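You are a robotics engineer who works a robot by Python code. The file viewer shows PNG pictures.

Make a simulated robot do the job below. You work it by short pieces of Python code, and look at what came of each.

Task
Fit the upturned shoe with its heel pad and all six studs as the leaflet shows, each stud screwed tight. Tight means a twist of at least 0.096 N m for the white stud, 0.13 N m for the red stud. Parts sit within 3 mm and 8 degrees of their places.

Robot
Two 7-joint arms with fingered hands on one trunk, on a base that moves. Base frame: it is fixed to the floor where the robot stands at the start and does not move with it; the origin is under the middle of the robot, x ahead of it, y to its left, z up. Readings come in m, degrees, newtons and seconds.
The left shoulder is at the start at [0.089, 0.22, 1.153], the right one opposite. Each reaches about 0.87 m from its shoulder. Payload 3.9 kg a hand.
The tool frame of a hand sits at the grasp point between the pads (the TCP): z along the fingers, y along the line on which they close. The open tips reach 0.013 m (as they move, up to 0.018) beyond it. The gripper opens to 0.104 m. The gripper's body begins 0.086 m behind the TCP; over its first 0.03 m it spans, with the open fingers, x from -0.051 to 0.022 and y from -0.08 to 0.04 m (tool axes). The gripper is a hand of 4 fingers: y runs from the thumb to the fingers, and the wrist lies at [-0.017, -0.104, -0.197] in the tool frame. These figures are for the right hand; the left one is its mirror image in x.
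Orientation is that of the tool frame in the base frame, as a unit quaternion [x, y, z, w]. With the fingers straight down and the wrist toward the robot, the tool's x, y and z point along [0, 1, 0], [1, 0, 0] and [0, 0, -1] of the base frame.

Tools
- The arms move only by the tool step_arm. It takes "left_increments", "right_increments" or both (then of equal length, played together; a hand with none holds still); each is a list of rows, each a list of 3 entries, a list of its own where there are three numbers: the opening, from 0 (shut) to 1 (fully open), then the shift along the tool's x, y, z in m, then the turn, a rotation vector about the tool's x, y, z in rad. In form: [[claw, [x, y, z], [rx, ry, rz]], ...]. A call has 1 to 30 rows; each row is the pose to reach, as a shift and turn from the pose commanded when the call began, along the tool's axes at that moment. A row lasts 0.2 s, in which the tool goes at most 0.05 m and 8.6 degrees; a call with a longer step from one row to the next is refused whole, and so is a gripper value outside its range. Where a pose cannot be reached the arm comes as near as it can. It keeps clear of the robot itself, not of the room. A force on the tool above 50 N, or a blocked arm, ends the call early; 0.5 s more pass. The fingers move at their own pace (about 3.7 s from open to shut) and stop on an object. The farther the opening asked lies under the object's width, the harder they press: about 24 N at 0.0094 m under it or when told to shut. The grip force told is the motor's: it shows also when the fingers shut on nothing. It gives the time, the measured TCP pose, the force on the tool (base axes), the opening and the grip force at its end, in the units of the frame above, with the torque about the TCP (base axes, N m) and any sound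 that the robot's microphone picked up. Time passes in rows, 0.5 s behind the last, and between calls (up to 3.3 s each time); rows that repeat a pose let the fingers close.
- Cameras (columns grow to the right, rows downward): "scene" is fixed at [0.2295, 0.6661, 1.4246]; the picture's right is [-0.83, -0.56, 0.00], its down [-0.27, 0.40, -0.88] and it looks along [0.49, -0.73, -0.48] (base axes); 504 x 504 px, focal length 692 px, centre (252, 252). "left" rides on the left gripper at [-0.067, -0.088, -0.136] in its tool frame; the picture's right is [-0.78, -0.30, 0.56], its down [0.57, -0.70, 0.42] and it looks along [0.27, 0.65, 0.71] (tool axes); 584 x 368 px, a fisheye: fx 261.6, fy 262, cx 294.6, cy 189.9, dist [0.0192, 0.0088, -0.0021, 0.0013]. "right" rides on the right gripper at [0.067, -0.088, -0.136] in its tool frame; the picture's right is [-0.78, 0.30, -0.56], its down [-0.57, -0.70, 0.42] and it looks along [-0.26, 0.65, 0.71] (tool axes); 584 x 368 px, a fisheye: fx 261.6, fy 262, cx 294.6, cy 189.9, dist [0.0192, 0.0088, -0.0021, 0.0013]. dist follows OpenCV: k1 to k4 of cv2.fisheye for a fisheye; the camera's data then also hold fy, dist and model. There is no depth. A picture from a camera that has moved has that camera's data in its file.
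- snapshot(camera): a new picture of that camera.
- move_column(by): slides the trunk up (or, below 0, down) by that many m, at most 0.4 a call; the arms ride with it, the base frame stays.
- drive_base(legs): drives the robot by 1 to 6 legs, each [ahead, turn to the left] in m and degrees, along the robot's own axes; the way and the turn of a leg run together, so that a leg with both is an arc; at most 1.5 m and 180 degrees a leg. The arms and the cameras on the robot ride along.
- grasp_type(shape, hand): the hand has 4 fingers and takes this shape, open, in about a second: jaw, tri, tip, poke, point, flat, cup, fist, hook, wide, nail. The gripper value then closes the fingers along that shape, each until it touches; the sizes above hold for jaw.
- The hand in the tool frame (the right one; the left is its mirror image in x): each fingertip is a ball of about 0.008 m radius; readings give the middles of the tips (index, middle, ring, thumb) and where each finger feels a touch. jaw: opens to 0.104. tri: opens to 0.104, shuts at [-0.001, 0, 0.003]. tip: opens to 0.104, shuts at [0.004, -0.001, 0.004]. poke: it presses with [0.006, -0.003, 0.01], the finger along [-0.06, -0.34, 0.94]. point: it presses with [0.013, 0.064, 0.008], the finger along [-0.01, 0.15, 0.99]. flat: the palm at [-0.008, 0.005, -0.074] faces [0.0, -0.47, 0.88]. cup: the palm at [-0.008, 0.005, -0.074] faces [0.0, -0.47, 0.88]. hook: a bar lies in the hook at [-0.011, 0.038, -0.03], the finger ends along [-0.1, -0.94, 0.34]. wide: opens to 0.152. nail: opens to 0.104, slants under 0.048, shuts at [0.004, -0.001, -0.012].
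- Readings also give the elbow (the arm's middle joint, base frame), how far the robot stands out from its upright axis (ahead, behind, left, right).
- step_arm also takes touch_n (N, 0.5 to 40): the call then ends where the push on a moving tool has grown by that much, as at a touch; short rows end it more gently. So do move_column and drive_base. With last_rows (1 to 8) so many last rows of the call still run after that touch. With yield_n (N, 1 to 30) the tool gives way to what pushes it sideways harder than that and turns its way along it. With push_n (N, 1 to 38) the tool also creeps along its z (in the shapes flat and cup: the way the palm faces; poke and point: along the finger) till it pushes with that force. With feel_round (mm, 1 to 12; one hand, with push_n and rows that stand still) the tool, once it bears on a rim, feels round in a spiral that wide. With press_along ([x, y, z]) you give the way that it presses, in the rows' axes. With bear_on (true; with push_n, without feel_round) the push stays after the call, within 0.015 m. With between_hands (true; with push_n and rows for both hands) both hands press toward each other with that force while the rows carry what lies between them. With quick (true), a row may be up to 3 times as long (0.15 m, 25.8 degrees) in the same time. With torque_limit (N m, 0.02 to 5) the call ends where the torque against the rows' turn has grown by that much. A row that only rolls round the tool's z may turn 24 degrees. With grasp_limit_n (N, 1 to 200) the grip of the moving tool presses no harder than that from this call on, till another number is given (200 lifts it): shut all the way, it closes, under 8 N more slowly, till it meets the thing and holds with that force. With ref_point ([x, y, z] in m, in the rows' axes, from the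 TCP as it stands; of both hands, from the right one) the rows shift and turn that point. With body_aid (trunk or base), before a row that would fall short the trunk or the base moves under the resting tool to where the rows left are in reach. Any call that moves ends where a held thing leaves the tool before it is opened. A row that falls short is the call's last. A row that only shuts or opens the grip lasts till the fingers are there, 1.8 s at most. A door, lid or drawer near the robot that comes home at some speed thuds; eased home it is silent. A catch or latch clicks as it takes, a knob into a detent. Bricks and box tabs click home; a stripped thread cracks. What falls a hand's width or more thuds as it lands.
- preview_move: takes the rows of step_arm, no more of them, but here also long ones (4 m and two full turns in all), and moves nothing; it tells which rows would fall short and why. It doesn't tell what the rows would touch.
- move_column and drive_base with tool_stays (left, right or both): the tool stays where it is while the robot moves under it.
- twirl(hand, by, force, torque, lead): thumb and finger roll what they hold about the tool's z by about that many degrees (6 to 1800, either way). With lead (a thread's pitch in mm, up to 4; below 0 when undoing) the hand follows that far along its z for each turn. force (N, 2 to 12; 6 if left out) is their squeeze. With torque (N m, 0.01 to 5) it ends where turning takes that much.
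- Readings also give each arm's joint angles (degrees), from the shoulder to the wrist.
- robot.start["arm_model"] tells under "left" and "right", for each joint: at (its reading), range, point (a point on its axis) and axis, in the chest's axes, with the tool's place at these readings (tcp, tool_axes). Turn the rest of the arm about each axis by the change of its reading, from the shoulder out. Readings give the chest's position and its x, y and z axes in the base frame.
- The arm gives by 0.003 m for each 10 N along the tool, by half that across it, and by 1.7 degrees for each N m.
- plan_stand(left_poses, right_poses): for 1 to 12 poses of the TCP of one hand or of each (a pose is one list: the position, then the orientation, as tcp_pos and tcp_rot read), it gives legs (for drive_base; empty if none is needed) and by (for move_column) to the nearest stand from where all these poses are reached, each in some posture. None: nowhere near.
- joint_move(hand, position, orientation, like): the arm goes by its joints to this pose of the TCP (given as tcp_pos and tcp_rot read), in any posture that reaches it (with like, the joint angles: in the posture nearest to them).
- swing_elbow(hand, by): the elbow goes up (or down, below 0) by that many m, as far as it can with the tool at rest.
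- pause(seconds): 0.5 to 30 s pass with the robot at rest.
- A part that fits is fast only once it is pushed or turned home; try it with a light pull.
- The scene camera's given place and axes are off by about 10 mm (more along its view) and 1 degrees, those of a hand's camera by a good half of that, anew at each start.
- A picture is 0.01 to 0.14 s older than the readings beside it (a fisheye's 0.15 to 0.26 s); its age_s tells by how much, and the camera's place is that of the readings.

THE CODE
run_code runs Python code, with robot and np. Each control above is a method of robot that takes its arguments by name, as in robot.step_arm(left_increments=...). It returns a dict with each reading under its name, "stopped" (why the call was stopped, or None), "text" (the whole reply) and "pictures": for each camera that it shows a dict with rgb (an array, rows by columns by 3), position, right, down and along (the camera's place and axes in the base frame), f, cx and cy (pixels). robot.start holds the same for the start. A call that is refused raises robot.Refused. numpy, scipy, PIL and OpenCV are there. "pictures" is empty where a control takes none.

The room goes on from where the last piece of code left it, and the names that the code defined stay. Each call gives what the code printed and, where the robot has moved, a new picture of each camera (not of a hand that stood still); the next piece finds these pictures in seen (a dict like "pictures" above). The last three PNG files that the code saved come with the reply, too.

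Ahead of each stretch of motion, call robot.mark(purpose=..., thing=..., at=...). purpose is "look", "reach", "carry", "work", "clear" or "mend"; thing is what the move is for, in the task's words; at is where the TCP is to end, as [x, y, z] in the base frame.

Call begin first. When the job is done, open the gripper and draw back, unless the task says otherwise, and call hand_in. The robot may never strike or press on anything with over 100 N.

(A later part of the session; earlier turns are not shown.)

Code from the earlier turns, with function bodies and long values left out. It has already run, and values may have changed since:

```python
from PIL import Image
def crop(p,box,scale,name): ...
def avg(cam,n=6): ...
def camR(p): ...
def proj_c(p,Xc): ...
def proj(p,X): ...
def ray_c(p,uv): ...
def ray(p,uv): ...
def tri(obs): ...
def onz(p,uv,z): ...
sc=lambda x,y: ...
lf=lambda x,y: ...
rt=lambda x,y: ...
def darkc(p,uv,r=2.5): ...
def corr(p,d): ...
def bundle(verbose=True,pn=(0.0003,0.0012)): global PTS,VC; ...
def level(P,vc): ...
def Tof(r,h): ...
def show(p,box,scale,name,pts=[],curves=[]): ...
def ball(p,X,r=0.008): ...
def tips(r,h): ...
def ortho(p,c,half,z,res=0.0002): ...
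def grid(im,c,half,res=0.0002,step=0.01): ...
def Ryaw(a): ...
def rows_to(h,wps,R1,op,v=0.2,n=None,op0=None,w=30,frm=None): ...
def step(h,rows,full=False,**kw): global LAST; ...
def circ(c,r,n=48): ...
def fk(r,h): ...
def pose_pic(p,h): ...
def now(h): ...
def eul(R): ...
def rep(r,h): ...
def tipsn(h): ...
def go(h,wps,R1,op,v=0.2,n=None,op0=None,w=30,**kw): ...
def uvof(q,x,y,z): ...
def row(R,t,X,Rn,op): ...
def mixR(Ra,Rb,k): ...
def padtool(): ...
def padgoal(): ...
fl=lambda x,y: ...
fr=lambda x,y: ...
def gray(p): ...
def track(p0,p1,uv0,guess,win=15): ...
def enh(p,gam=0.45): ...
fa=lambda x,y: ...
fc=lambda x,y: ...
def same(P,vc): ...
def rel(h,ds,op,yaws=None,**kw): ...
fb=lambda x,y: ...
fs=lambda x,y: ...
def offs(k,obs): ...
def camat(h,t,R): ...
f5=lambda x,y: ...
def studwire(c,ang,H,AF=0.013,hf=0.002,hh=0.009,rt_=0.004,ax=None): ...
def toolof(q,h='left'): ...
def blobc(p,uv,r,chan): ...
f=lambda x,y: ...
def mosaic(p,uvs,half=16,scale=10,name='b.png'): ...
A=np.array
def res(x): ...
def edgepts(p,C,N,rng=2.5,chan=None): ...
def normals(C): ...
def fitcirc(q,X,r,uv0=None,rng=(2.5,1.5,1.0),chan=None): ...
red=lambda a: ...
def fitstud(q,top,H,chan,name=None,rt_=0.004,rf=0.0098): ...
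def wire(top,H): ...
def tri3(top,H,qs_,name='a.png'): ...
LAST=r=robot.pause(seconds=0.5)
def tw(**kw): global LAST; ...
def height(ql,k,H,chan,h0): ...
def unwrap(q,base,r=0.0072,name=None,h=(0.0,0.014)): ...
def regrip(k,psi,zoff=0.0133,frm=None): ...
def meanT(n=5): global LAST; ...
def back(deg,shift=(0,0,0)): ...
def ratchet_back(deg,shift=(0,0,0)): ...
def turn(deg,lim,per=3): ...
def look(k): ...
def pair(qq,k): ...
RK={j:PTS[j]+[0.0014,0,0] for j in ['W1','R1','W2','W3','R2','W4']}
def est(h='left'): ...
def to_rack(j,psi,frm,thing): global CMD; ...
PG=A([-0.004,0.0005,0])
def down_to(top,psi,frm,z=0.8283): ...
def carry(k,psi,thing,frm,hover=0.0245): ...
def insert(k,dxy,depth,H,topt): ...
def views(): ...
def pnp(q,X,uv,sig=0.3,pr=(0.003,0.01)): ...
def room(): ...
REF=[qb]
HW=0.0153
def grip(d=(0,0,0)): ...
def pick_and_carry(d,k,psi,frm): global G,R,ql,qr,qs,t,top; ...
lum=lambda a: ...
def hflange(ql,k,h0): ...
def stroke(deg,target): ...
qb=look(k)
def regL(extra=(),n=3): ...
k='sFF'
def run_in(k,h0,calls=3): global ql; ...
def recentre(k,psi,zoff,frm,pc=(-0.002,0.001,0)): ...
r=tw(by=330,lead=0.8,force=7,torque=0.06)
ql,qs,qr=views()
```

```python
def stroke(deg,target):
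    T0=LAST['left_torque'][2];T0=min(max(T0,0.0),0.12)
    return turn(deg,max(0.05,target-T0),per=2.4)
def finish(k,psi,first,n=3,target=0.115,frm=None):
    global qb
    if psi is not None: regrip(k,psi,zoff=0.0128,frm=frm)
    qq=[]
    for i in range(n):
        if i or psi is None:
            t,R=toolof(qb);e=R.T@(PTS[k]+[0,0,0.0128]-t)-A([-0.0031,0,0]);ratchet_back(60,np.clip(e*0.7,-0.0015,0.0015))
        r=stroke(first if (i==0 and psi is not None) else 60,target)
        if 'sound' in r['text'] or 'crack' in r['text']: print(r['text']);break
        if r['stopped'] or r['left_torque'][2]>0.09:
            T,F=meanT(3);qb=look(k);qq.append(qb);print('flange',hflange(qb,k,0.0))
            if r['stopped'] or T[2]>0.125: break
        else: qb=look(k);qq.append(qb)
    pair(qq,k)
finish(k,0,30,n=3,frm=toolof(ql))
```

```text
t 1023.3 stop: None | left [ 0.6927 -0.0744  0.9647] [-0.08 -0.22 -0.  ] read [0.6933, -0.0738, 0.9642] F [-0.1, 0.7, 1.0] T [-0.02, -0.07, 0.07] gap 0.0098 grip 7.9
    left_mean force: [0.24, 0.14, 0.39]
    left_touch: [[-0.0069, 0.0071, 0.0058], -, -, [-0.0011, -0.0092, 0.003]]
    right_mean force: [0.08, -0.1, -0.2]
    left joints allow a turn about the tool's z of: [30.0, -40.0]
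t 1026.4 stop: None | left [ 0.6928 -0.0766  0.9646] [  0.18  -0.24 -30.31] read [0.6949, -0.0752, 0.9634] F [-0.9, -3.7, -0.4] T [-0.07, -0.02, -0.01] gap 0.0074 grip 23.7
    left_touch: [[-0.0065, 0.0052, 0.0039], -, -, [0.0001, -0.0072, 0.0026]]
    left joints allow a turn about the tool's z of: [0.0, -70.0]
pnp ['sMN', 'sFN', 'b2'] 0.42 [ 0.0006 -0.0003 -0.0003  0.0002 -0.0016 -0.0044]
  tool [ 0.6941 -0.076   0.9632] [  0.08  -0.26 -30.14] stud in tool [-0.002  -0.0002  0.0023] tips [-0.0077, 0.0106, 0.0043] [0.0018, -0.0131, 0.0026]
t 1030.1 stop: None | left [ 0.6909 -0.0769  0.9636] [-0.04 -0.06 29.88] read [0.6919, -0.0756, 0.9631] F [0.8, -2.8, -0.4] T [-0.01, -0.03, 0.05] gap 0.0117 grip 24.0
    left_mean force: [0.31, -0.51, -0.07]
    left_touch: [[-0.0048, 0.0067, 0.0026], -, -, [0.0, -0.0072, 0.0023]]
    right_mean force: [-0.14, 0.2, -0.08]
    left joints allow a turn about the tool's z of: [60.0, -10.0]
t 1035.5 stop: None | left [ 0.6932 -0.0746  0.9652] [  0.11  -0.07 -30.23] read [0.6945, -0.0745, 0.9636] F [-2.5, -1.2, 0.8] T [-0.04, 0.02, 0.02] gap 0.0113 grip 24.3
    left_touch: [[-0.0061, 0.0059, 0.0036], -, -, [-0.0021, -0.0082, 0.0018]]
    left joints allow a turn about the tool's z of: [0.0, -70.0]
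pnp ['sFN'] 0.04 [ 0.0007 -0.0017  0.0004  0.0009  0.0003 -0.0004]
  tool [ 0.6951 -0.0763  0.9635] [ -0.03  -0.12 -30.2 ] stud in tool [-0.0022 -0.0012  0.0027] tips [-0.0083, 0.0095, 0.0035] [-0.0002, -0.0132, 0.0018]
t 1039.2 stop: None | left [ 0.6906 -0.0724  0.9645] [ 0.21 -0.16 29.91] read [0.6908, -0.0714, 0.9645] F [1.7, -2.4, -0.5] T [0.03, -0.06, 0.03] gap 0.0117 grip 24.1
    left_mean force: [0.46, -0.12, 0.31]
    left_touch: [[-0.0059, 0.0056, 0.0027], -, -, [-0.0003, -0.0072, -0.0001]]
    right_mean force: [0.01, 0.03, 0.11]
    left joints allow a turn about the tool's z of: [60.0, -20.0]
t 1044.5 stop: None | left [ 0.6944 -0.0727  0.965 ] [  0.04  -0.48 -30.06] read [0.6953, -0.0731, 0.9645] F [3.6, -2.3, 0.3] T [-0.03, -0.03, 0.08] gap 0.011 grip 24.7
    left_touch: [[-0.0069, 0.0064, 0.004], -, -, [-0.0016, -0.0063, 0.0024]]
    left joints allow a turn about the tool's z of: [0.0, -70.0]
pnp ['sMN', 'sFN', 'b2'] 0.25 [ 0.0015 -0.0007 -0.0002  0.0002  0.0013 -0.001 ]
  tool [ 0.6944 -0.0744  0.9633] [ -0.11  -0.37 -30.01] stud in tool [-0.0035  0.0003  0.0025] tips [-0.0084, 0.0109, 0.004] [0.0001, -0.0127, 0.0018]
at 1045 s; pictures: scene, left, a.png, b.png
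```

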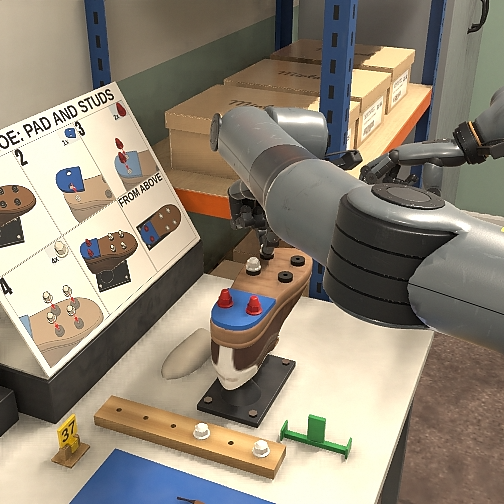

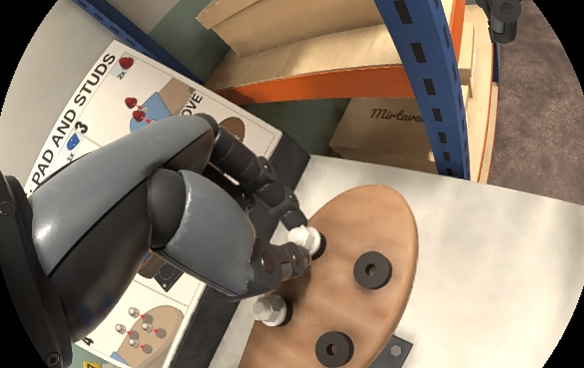

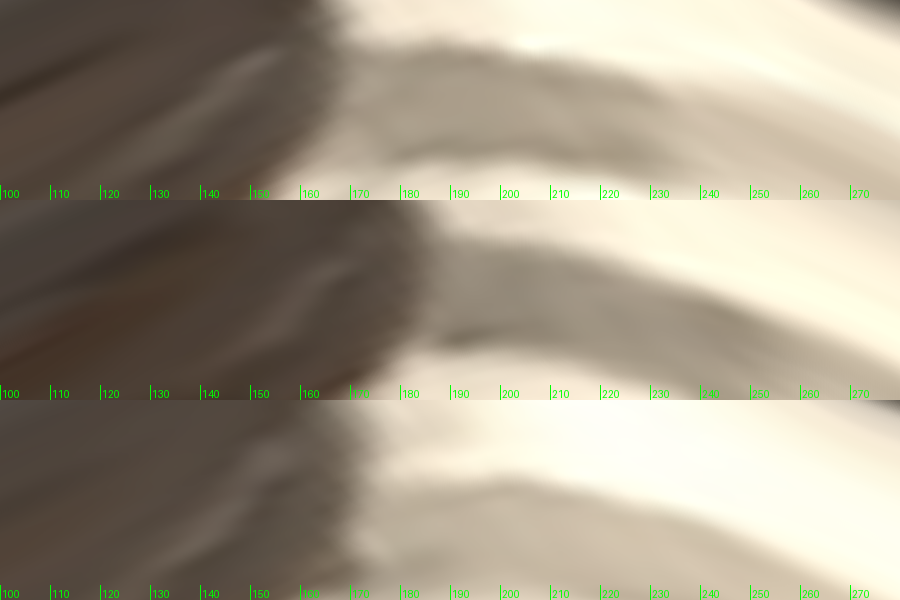

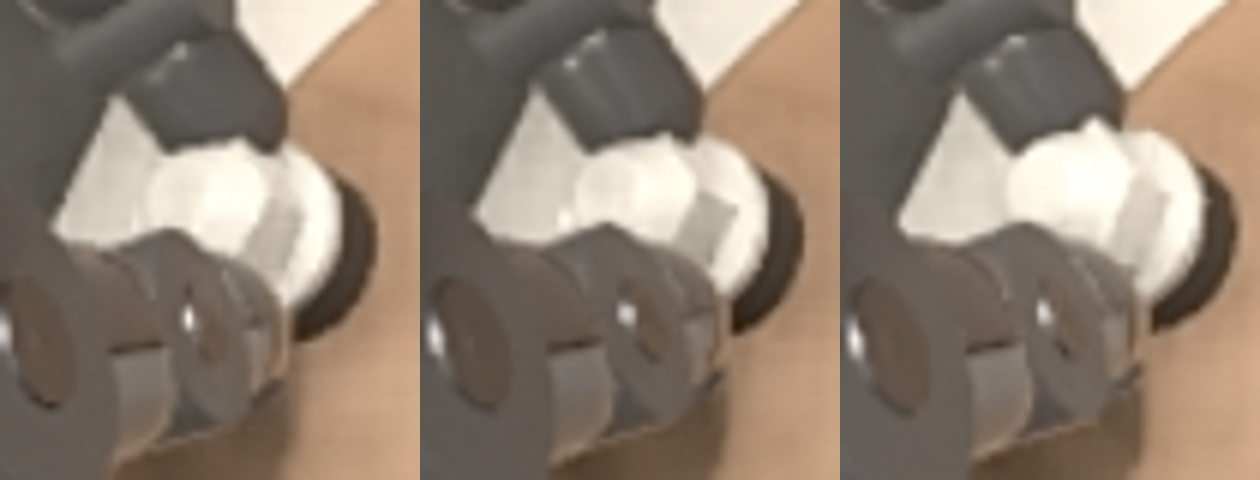

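```python
def finish(k,psi,first,n=3,target=0.115,frm=None,deg=60):
    global qb
    if psi is not None: regrip(k,psi,zoff=0.0128,frm=frm)
    qq=[]
    for i in range(n):
        if i or psi is None:
            t,R=est();F=A(LAST['left_wrist_force'])*[1,1,0];ratchet_back(deg,R.T@F*0.00018)
        r=stroke(first if (i==0 and psi is not None) else deg,target)
        if 'sound' in r['text'] or 'crack' in r['text']: print(r['text']);break
        if r['stopped'] or r['left_torque'][2]>0.09:
            T,F=meanT(3);qb=look(k);qq.append(qb);print('flange',hflange(qb,k,0.0))
            if r['stopped'] or T[2]>0.125: break
        else: qb=look(k);qq.append(qb)
    pair(qq,k)
finish(k,None,0,n=2)
```

```text
t 1048.0 stop: None | left [ 0.6895 -0.0745  0.9639] [-0.25 -0.17 29.91] read [0.691, -0.0737, 0.9634] F [0.3, -1.5, 0.2] T [0.02, -0.04, 0.04] gap 0.0082 grip 23.8
    left_mean force: [0.02, -0.63, 0.31]
    left_touch: [[-0.0058, 0.0055, 0.0043], -, -, [0.0001, -0.0079, 0.0027]]
    right_mean force: [0.24, 0.12, -0.09]
    left joints allow a turn about the tool's z of: [60.0, -20.0]
t 1051.9 stop: stopped in row 10 (left hand): the torque grew by the amount asked; the commanded pose is now the measured one | left [ 0.6919 -0.073   0.9644] [ 0.09 -0.26  8.44] read [0.692, -0.0732, 0.9636] F [-1.5, -1.0, 0.4] T [0.04, 0.01, 0.14] gap 0.0076 grip 24.0
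    left_touch: [[-0.0067, 0.0054, 0.0042], -, -, [-0.0005, -0.0076, 0.0029]]
    left joints allow a turn about the tool's z of: [40.0, -40.0]
    stopped in row 10 (left hand): the torque grew by the amount asked; the commanded pose is now the measured one
Tz [0.15 0.16 0.15] T [ 0.0067 -0.0067  0.1533] F [-0.5967 -0.8233  0.0933]
pnp ['sMN', 'sFN'] 0.11 [-0.0001 -0.0002 -0.0002 -0.0004 -0.0003 -0.0006]
  tool [ 0.6927 -0.0737  0.9634] [ 0.08 -0.18  8.41] stud in tool [-0.004  -0.0003  0.0026] tips [-0.008, 0.0096, 0.0037] [-0.0006, -0.014, 0.0036]
flange -1.04
at 1053 s; pictures: scene, left, a.png, b.png
```

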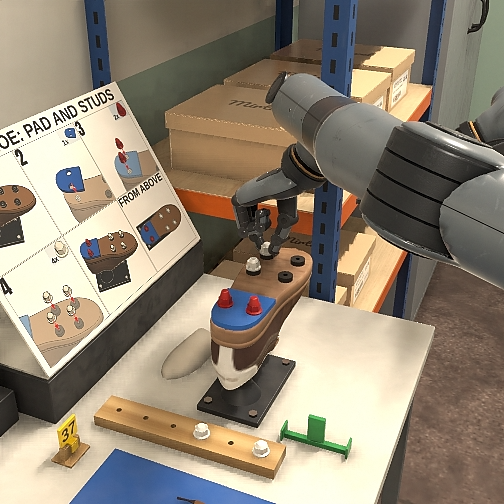

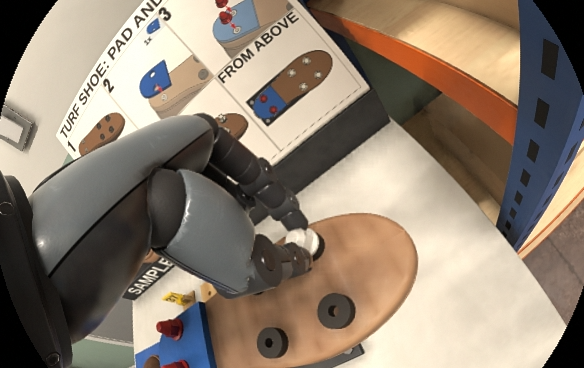

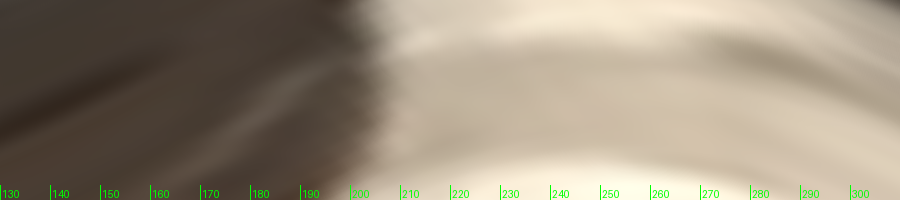

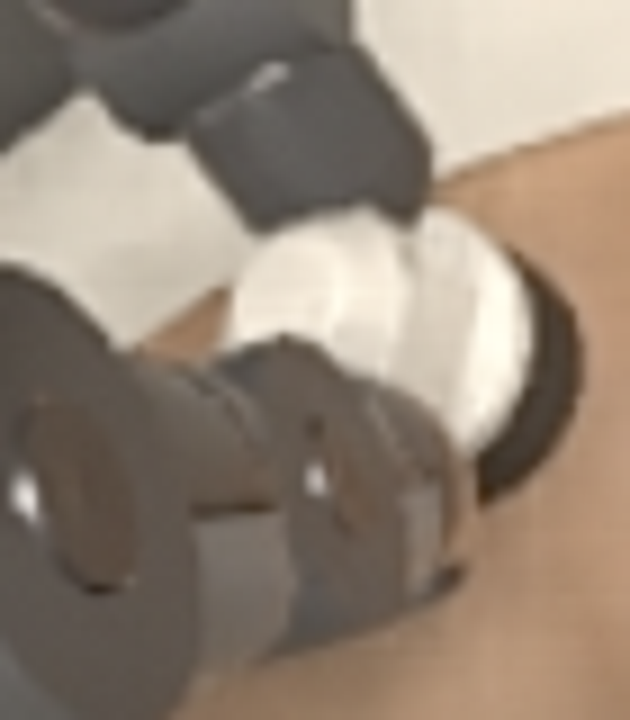

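```python
REF.append(qb)
RK['W3']=RK['W3']+[-0.001,0.0007,0];RK['W4']=RK['W4']+[-0.001,0.0003,0]
to_rack('W3',-5,toolof(qb),('white stud','white stud'))
q=regL();t,R=toolof(q);print(t,eul(R))
show(q,(290,220,360,290),13,'a.png',curves=wire(RK['W3'],0.0153))
```

```text
t 1055.0 stop: None | left [ 0.691  -0.0729  0.9639] [-0.09 -0.17  8.24] read [0.6919, -0.0722, 0.9632] F [0.8, 0.5, -0.1] T [0.0, -0.02, 0.03] gap 0.023 grip 0.1
    left_mean force: [-0.14, -0.31, 0.32]
    right_mean force: [0.06, 0.0, 0.03]
    left joints allow a turn about the tool's z of: [40.0, -40.0]
t 1058.7 stop: None | left [0.6344 0.1663 0.8703] [ 0.16  0.28 -5.11] read [0.6339, 0.1669, 0.8694] F [-0.5, 0.6, 0.3] T [0.0, 0.03, 0.05] gap 0.0246 grip 0.1
    left joints allow a turn about the tool's z of: [20.0, -140.0]
[0.6347 0.166  0.868 ] [0.6341 0.1658 0.8702] [ 0.18  0.25 -5.23] [86.3, 65.1, -95.6, 90.2, -109.0, 42.6, -128.8]
pnp ['b1', 'b2'] 0.19 [-0.0004  0.0008 -0.0001 -0.0006 -0.0003 -0.0003]
[0.6336 0.1667 0.8702] [ 0.19  0.26 -5.2 ]
at 1059 s; pictures: scene, left, a.png
```

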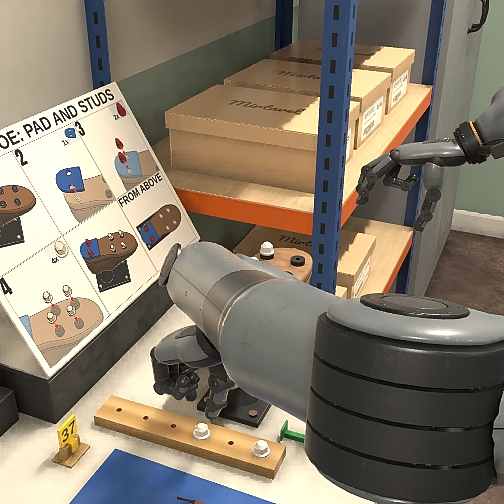

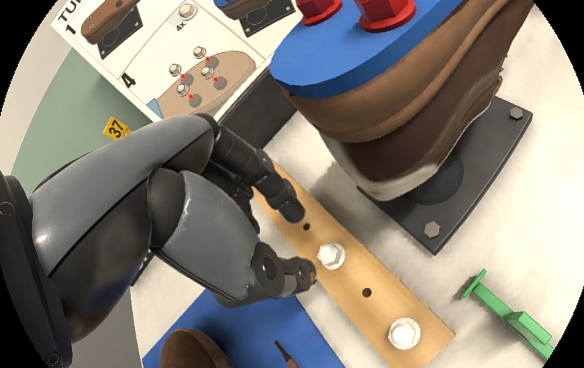

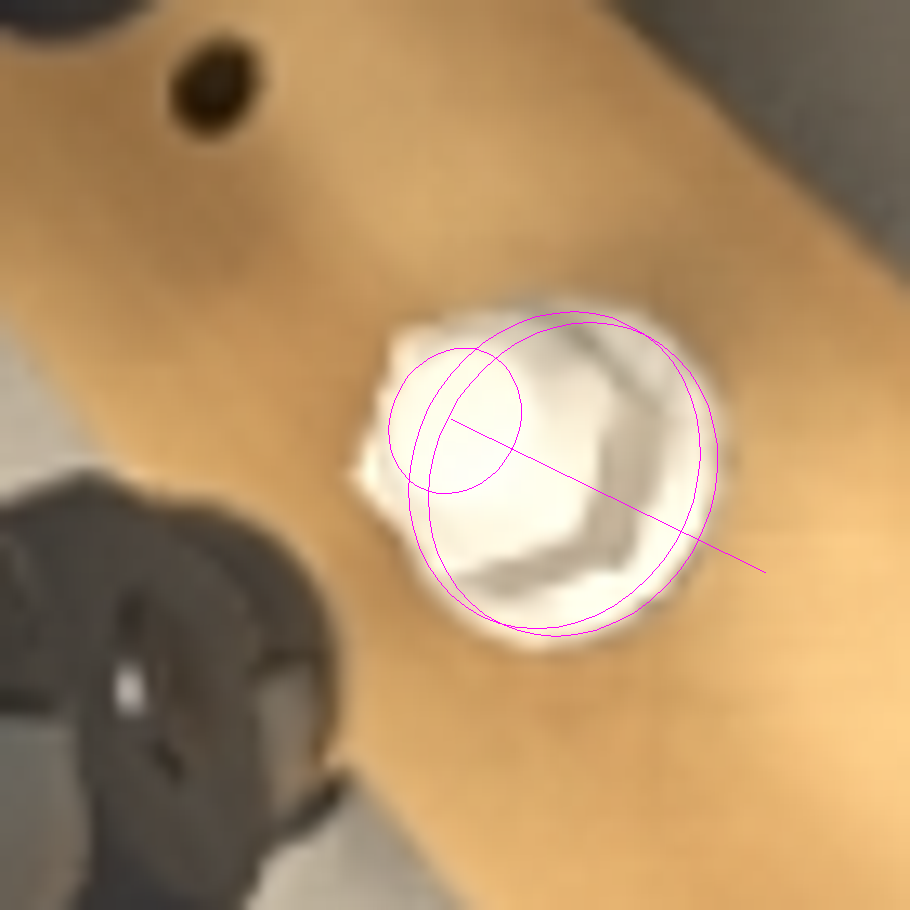

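```python
top=onz(q,proj(q,RK['W3'])[0]+A([8,0])/13,RK['W3'][2]);print(top-RK['W3'])
r=down_to(top,-5,((t+CMD[0])/2,R),z=0.829)
q=regL();t,R=toolof(q);print(t,eul(R),R.T@(top-t))
show(q,(250,190,350,300),9,'a.png',curves=wire(np.r_[(t+R@PG)[:2],top[2]],0.0153))
```

```text
[-0.0003 -0.0004  0.    ]
t 1060.8 stop: None | left [0.6335 0.166  0.8296] [-0.25 -0.08 -5.17] read [0.6338, 0.1663, 0.8298] F [-0.3, 0.4, 0.4] T [0.01, 0.01, 0.02] gap 0.023 grip 0.0
    left_touch: [-, -, -, [-0.004, -0.0238, 0.0131]]
    left joints allow a turn about the tool's z of: [10.0, -140.0]
[0.6339 0.1659 0.829 ] [0.6336 0.1657 0.8295] [-0.22 -0.02 -5.13]
pnp ['b1'] 0.06 [-0.0007  0.0001  0.0003 -0.0001 -0.0004  0.0001]
[0.634  0.1664 0.8297] [-0.2  -0.03 -5.13] [-0.0045  0.0004 -0.0001]
at 1061 s; pictures: scene, left, a.png
```

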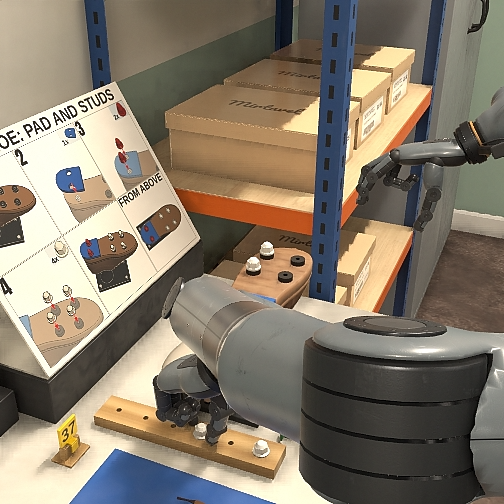

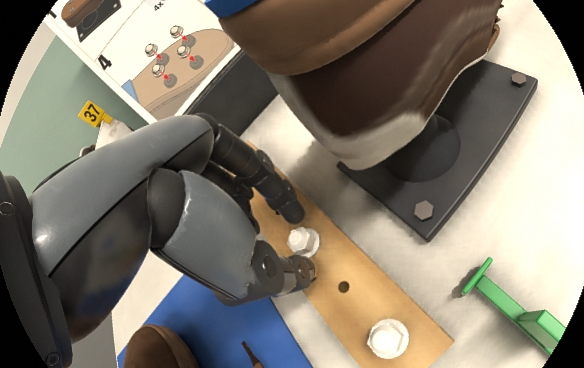

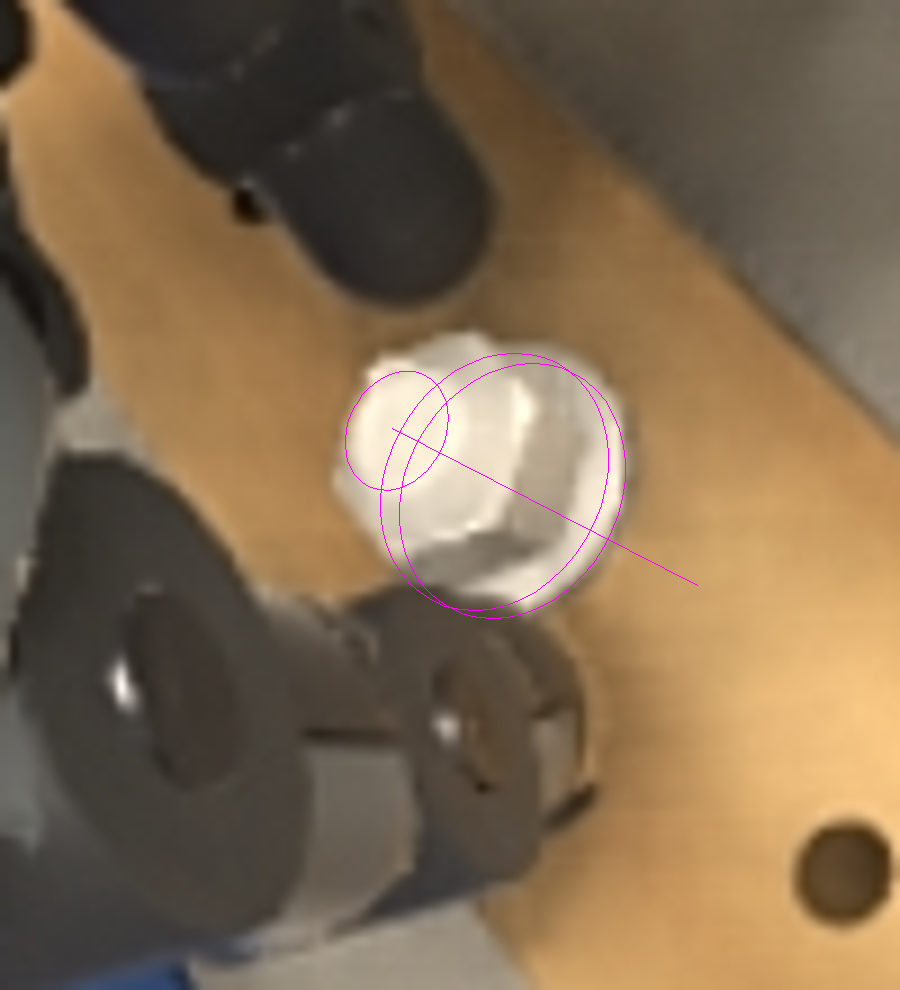

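```python
tr_,Rr_=now('right');dm=[]
for ps in (0,8,30):
    c=PTS['sFN']+[0,0.004,0.013]+Ryaw(ps)@A([-0.071,-0.097,-0.146]);x=Rr_.T@(c-tr_)
    d=np.linalg.norm(x-np.clip(x,[-0.051,-0.13,-0.22],[0.03,0.075,0.012]));dm.append(d);print(ps,x,d,np.linalg.norm(x-[0.071,-0.097,-0.146]))
k='sFN';FREE=['sMN']
if dm[1]>0.045: pick_and_carry((-0.0006,0.0,0.0),k,4,(t,R))
```

```text
0 [ 0.1239  0.0279 -0.0938] 0.09389649979397102 0.14532634798790176
8 [ 0.1093  0.036  -0.0949] 0.07926071165932905 0.1475149372096819
30 [ 0.0757  0.0672 -0.0935] 0.045677886428532044 0.17246159524426188
t 1062.3 stop: None | left [0.6337 0.1661 0.8293] [-0.29 -0.13 -5.24] read [0.6345, 0.1655, 0.8287] F [0.1, -0.7, -0.2] T [0.0, 0.01, 0.0] gap 0.0101 grip 10.0
    left_touch: [[-0.0062, 0.0072, 0.004], -, -, [-0.0008, -0.0071, 0.0032]]
    left joints allow a turn about the tool's z of: [10.0, -130.0]
t 1066.7 stop: None | left [ 0.6455 -0.0813  0.9784] [-0.16 -0.23  4.05] read [0.647, -0.0809, 0.9783] F [-0.4, 0.3, 0.2] T [-0.04, 0.02, -0.01] gap 0.0073 grip 9.5
    left_mean force: [-0.01, -0.09, 0.11]
    left_touch: [[-0.0069, 0.0055, 0.004], -, -, [-0.0018, -0.0078, 0.0029]]
    right_mean force: [0.16, -0.24, 0.19]
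    left joints allow a turn about the tool's z of: [40.0, -60.0]
pnp ['b1', 'b2', 'b3'] 0.06 [-0.0001 -0.0002  0.0003  0.0004 -0.0001  0.    ]
[ 0.6474 -0.0813  0.9773] [-0.19 -0.26  4.05]
[0.0025 0.0011 0.0274] [[292.8587 237.2296]]
at 1067 s; pictures: scene, left, a.png, b.png
```

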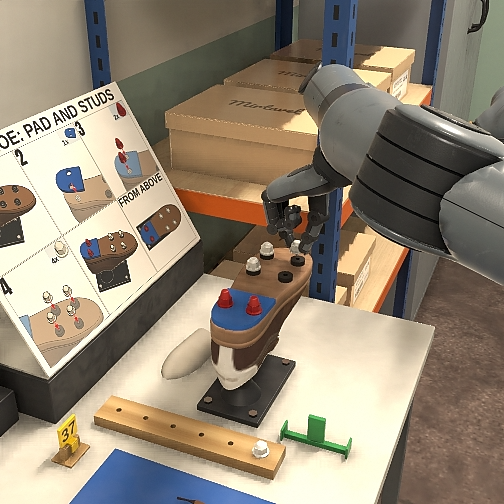

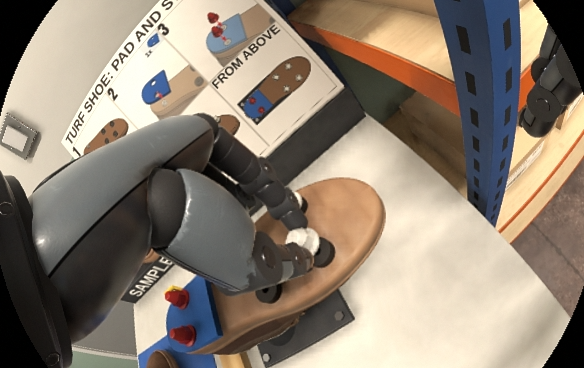

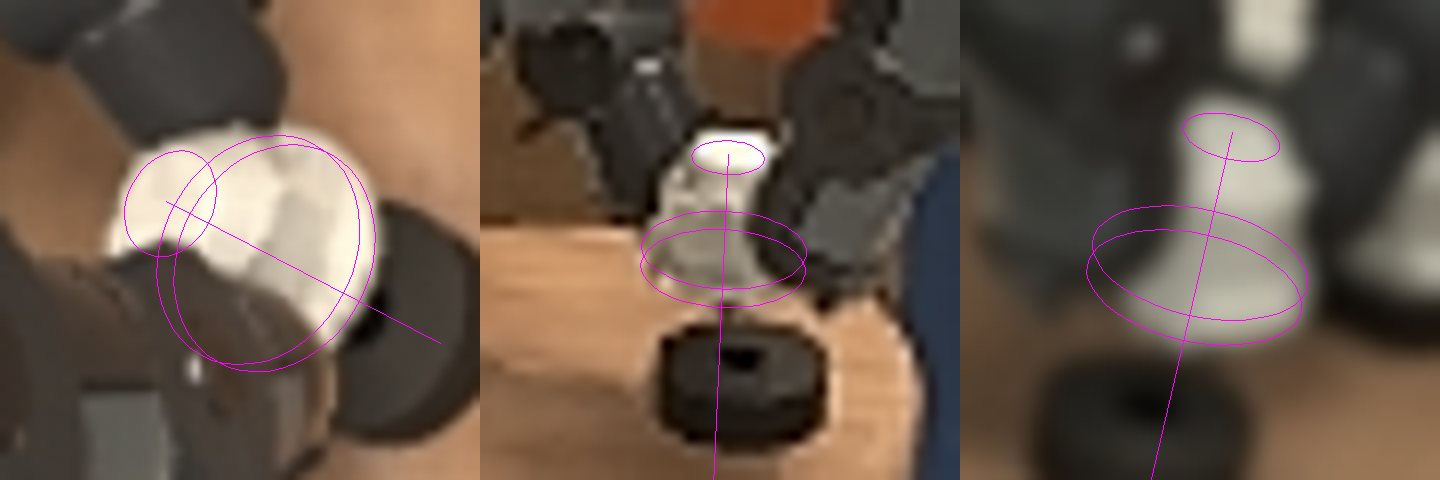

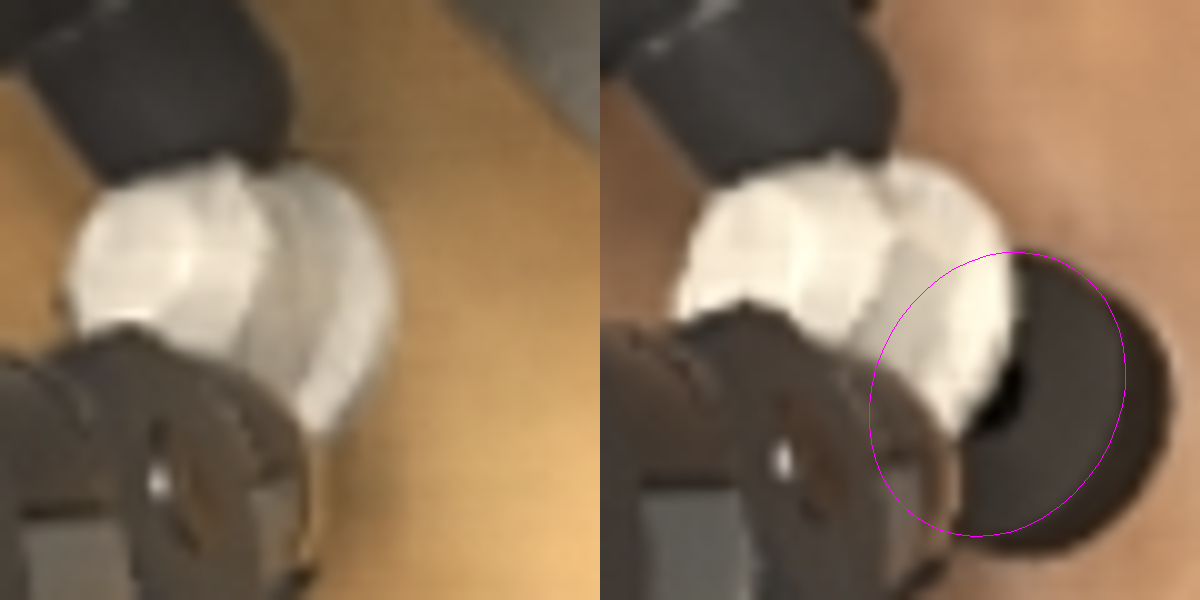

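```python
import inspect
ql=insert(k,(-0.0026,-0.0005),0.009,HW,A([-0.0044,0.001,-0.001]))
print(hflange(ql,k,0.003))
pair([ql],k)
```

```text
t 1068.5 stop: stopped in row 6 (left hand): the force on the tool changed by as much as was asked; the commanded pose now lies on the row's line, as far along as the tool got | left [ 0.6415 -0.0831  0.9712] [-0.25 -0.33  4.01] read [0.6427, -0.0841, 0.9706] F [0.0, -0.7, 1.5] T [-0.03, 0.01, 0.0] gap 0.0089 grip 10.0
    left_touch: [[-0.0069, 0.0065, 0.0041], -, -, [-0.002, -0.0077, 0.0034]]
    left joints allow a turn about the tool's z of: [40.0, -60.0]
    stopped in row 6 (left hand): the force on the tool changed by as much as was asked; the commanded pose now lies on the row's line, as far along as the tool got
pnp ['b1', 'b2'] 0.08 [-0.0002 -0.0004  0.0001  0.0004 -0.0003  0.0001]
[ 0.6432 -0.0838  0.97  ] [-0.17 -0.33  4.01] top [-0.0012 -0.0018  0.0201]
1.42
at 1069 s; pictures: scene, left, a.png, b.png
```

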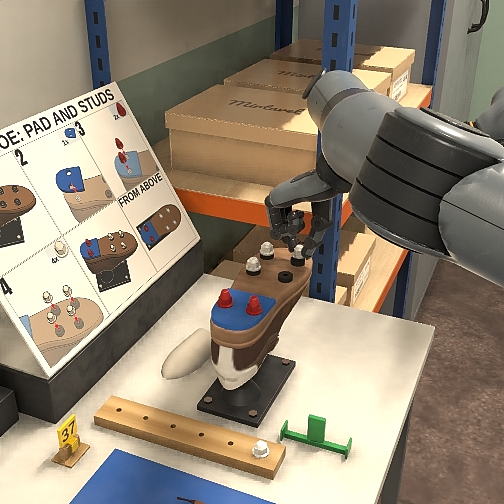

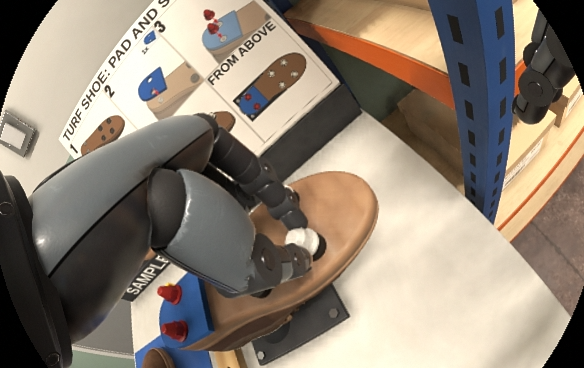

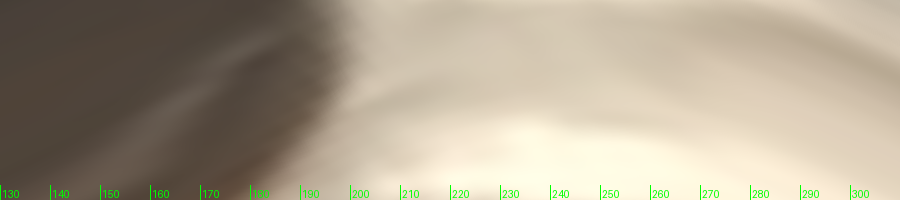

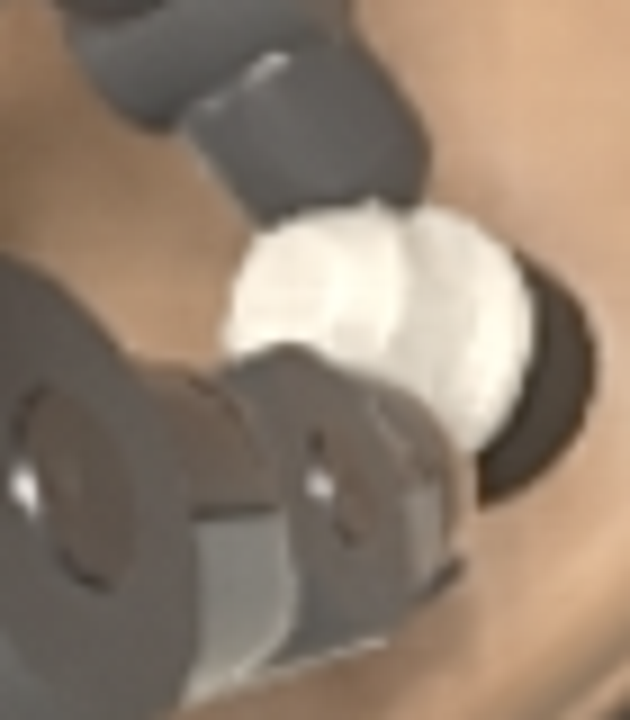

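```python
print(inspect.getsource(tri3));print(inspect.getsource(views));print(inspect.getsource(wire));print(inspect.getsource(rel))
ql,qs,qr=views();t,R=toolof(ql);print(t,t+R@A([-0.0044,0.001,-0.001])-PTS[k],hflange(ql,k,0.003))
tri3(PTS[k]+[0,0,0.0182],HW,[(ql,30),(qs,20),(qr,20)],'c.png')
Image.fromarray(show(enh(ql,.7),(270,210,340,280),13,None,curves=[circ(PTS[k],0.0102),circ(PTS[k]-[0,0,.003],0.0102)]+wire(PTS[k]+[0,0,0.0182],HW))).save('a.png')
```

```text
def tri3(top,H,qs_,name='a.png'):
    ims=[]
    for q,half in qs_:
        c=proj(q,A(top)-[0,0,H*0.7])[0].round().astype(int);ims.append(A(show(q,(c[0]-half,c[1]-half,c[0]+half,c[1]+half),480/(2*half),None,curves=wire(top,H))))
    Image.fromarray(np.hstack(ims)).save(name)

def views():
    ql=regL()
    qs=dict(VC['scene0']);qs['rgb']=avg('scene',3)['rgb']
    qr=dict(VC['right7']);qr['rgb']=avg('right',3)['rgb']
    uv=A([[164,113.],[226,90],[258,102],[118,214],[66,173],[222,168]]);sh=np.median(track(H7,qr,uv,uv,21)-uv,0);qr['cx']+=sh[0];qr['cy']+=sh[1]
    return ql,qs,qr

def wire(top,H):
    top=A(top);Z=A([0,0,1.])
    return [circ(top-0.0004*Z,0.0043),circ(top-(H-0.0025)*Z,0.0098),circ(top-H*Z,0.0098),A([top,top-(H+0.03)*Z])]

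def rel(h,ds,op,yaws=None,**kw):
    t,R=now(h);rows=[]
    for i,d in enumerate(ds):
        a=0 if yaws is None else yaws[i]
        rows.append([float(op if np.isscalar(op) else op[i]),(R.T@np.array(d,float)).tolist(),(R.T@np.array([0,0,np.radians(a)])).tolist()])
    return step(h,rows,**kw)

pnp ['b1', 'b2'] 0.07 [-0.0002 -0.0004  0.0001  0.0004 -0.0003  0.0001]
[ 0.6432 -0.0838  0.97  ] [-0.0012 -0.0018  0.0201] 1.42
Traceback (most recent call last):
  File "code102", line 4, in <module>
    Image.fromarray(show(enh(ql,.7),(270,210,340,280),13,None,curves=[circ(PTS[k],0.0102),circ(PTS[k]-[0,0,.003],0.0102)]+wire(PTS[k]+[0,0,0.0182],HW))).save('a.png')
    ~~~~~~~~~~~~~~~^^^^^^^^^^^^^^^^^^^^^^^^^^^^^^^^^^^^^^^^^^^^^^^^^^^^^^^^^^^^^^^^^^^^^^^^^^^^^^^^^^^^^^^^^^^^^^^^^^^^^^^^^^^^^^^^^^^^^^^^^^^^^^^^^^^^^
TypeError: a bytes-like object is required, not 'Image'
at 1069 s; pictures: c.png
```

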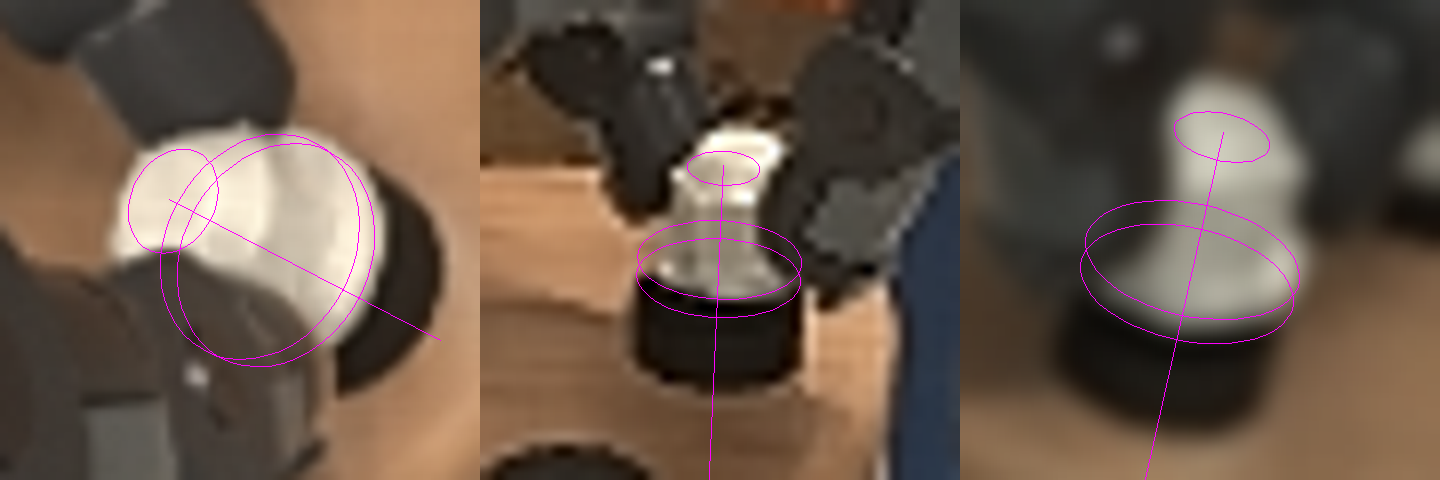

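```python
for q in (ql,qs,qr):
    d=PTS[k]-q['position'];print(d/np.linalg.norm(d),np.linalg.norm(d),[(proj(q,PTS[k]+[0,0,.01]+A(e)*.001)-proj(q,PTS[k]+[0,0,.01]))[0] for e in np.eye(3)])
tri3(PTS[k]+[-0.0012,-0.0018,0.0201],HW,[(enh(ql,.7),30),(enh(qs,.7),20),(enh(qr,.7),20)],'a.png')
tri3(PTS[k]+[-0.0002,-0.0014,0.0198],HW,[(enh(ql,.7),30),(enh(qs,.7),20),(enh(qr,.7),20)],'b.png')
show(enh(ql,.7),(270,210,340,280),13,'c.png',curves=[circ(PTS[k],0.0102),circ(PTS[k]-[0,0,.003],0.0102)]+wire(PTS[k]+[-0.0002,-0.0014,0.0198],HW))
```

```text
[ 0.4567  0.3768 -0.8059] 0.17949035429369456 [array([-0.3641, -1.2906]), array([-1.2294,  0.6856]), array([-0.8449, -0.4447])]
[ 0.4267 -0.7636 -0.4845] 0.9991063534846039 [array([-0.6022, -0.1901]), array([-0.3544,  0.2747]), array([ 0.0282, -0.6131])]
[ 0.6909  0.5067 -0.5157] 0.29037455186332073 [array([ 0.6245, -0.2479]), array([-0.6696, -0.4329]), array([ 0.1932, -0.8148])]
at 1069 s; pictures: a.png, b.png, c.png
```

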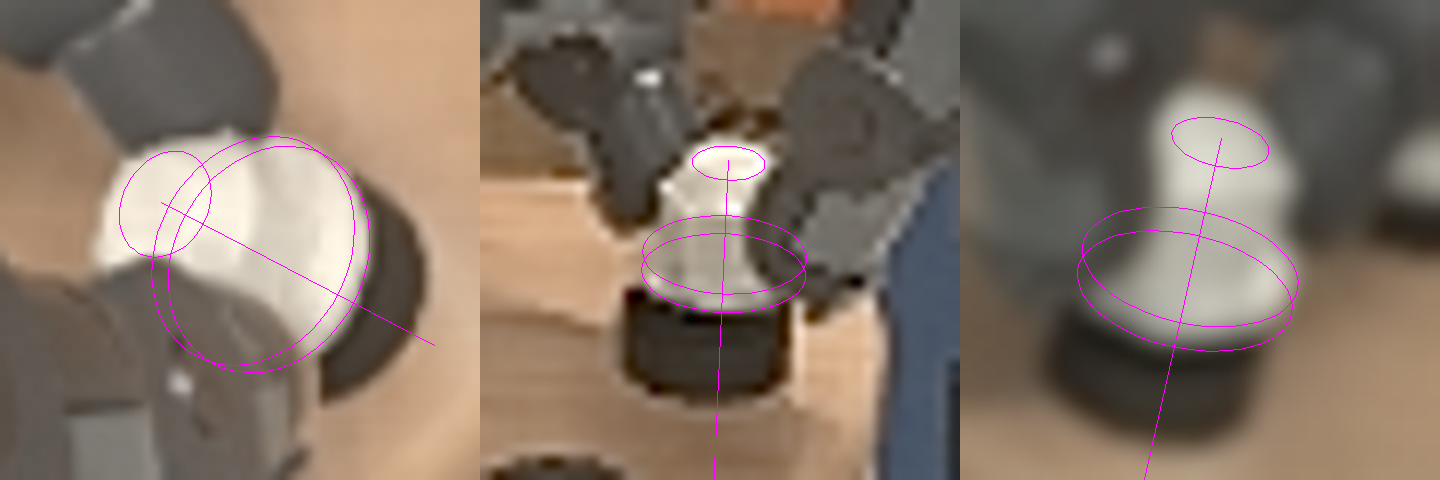

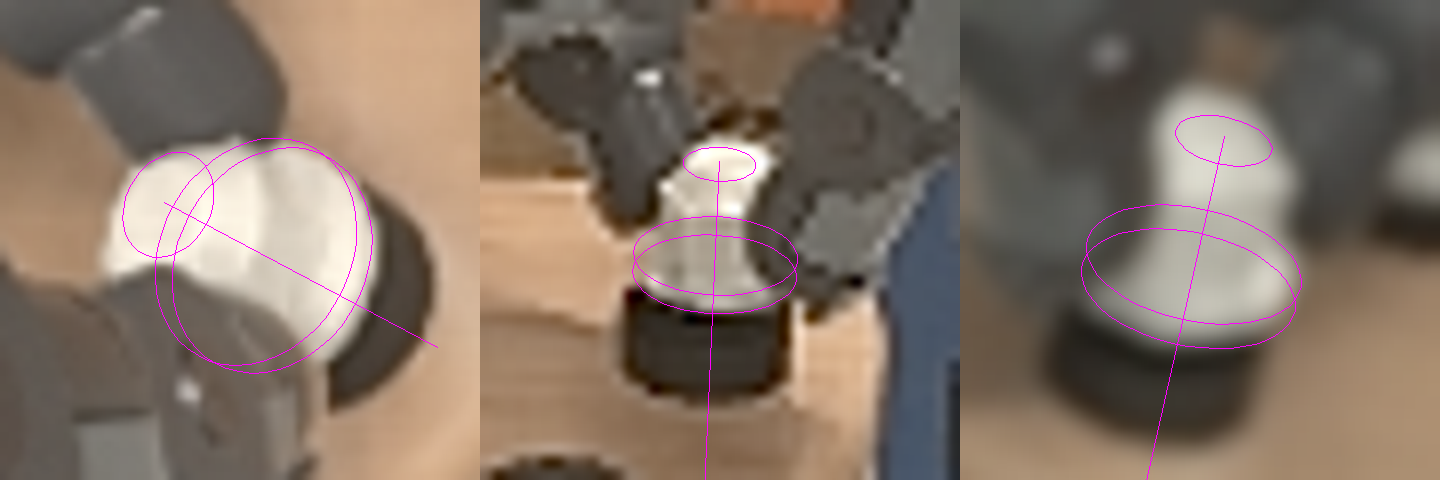

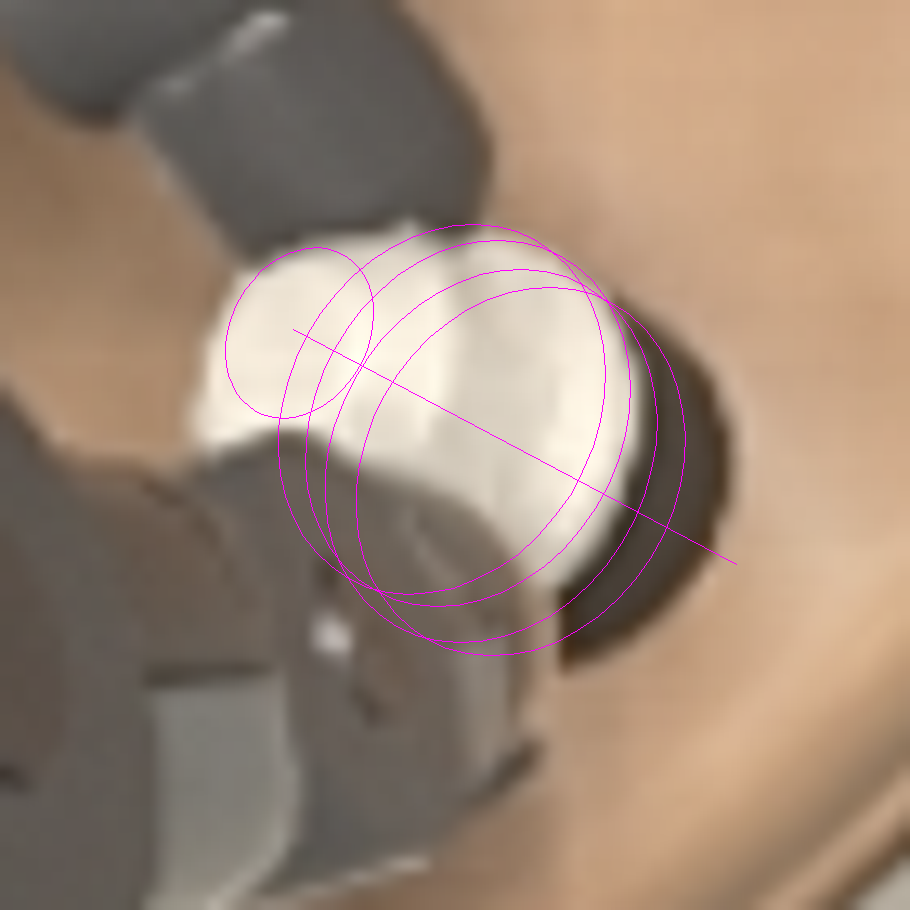

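```python
r=rel('left',[[0.0005,0.0008,0.0008],[0.001,0.0017,0.0008],[0.001,0.0017,0.0],[0.001,0.0017,-0.0015],[0.001,0.0017,-0.003],[0.001,0.0017,-0.0045]],0.0,touch_n=2.0)
ql,qs,qr=views();t,R=toolof(ql);top=t+R@A([-0.0044,0.001,-0.001]);print(t,eul(R),'top',top-PTS[k],hflange(ql,k,0.003))
tri3(np.r_[PTS[k][:2],top[2]],HW,[(enh(ql,.7),30),(enh(qs,.7),20),(enh(qr,.7),20)],'a.png')
tri3(top,HW,[(enh(ql,.7),30),(enh(qs,.7),20),(enh(qr,.7),20)],'b.png')
```

```text
t 1070.1 stop: stopped in row 5 (left hand): the force on the tool changed by as much as was asked; the commanded pose now lies on the row's line, as far along as the tool got | left [ 0.6437 -0.0824  0.9711] [-0.2  -0.34  4.05] read [0.6447, -0.0819, 0.9698] F [0.7, -0.5, 0.2] T [0.01, 0.0, -0.01] gap 0.0088 grip 9.5
    left_touch: [[-0.0057, 0.0071, 0.0048], -, -, [-0.0012, -0.0072, 0.0029]]
    left joints allow a turn about the tool's z of: [40.0, -60.0]
    stopped in row 5 (left hand): the force on the tool changed by as much as was asked; the commanded pose now lies on the row's line, as far along as the tool got
pnp ['b1', 'b2'] 0.07 [ 0.0002 -0.      0.0001  0.0001  0.0003 -0.0002]
[ 0.6449 -0.0825  0.9691] [-0.19 -0.31  4.05] top [ 0.0005 -0.0004  0.0193] 3.49
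at 1070 s; pictures: scene, a.png, b.png
```

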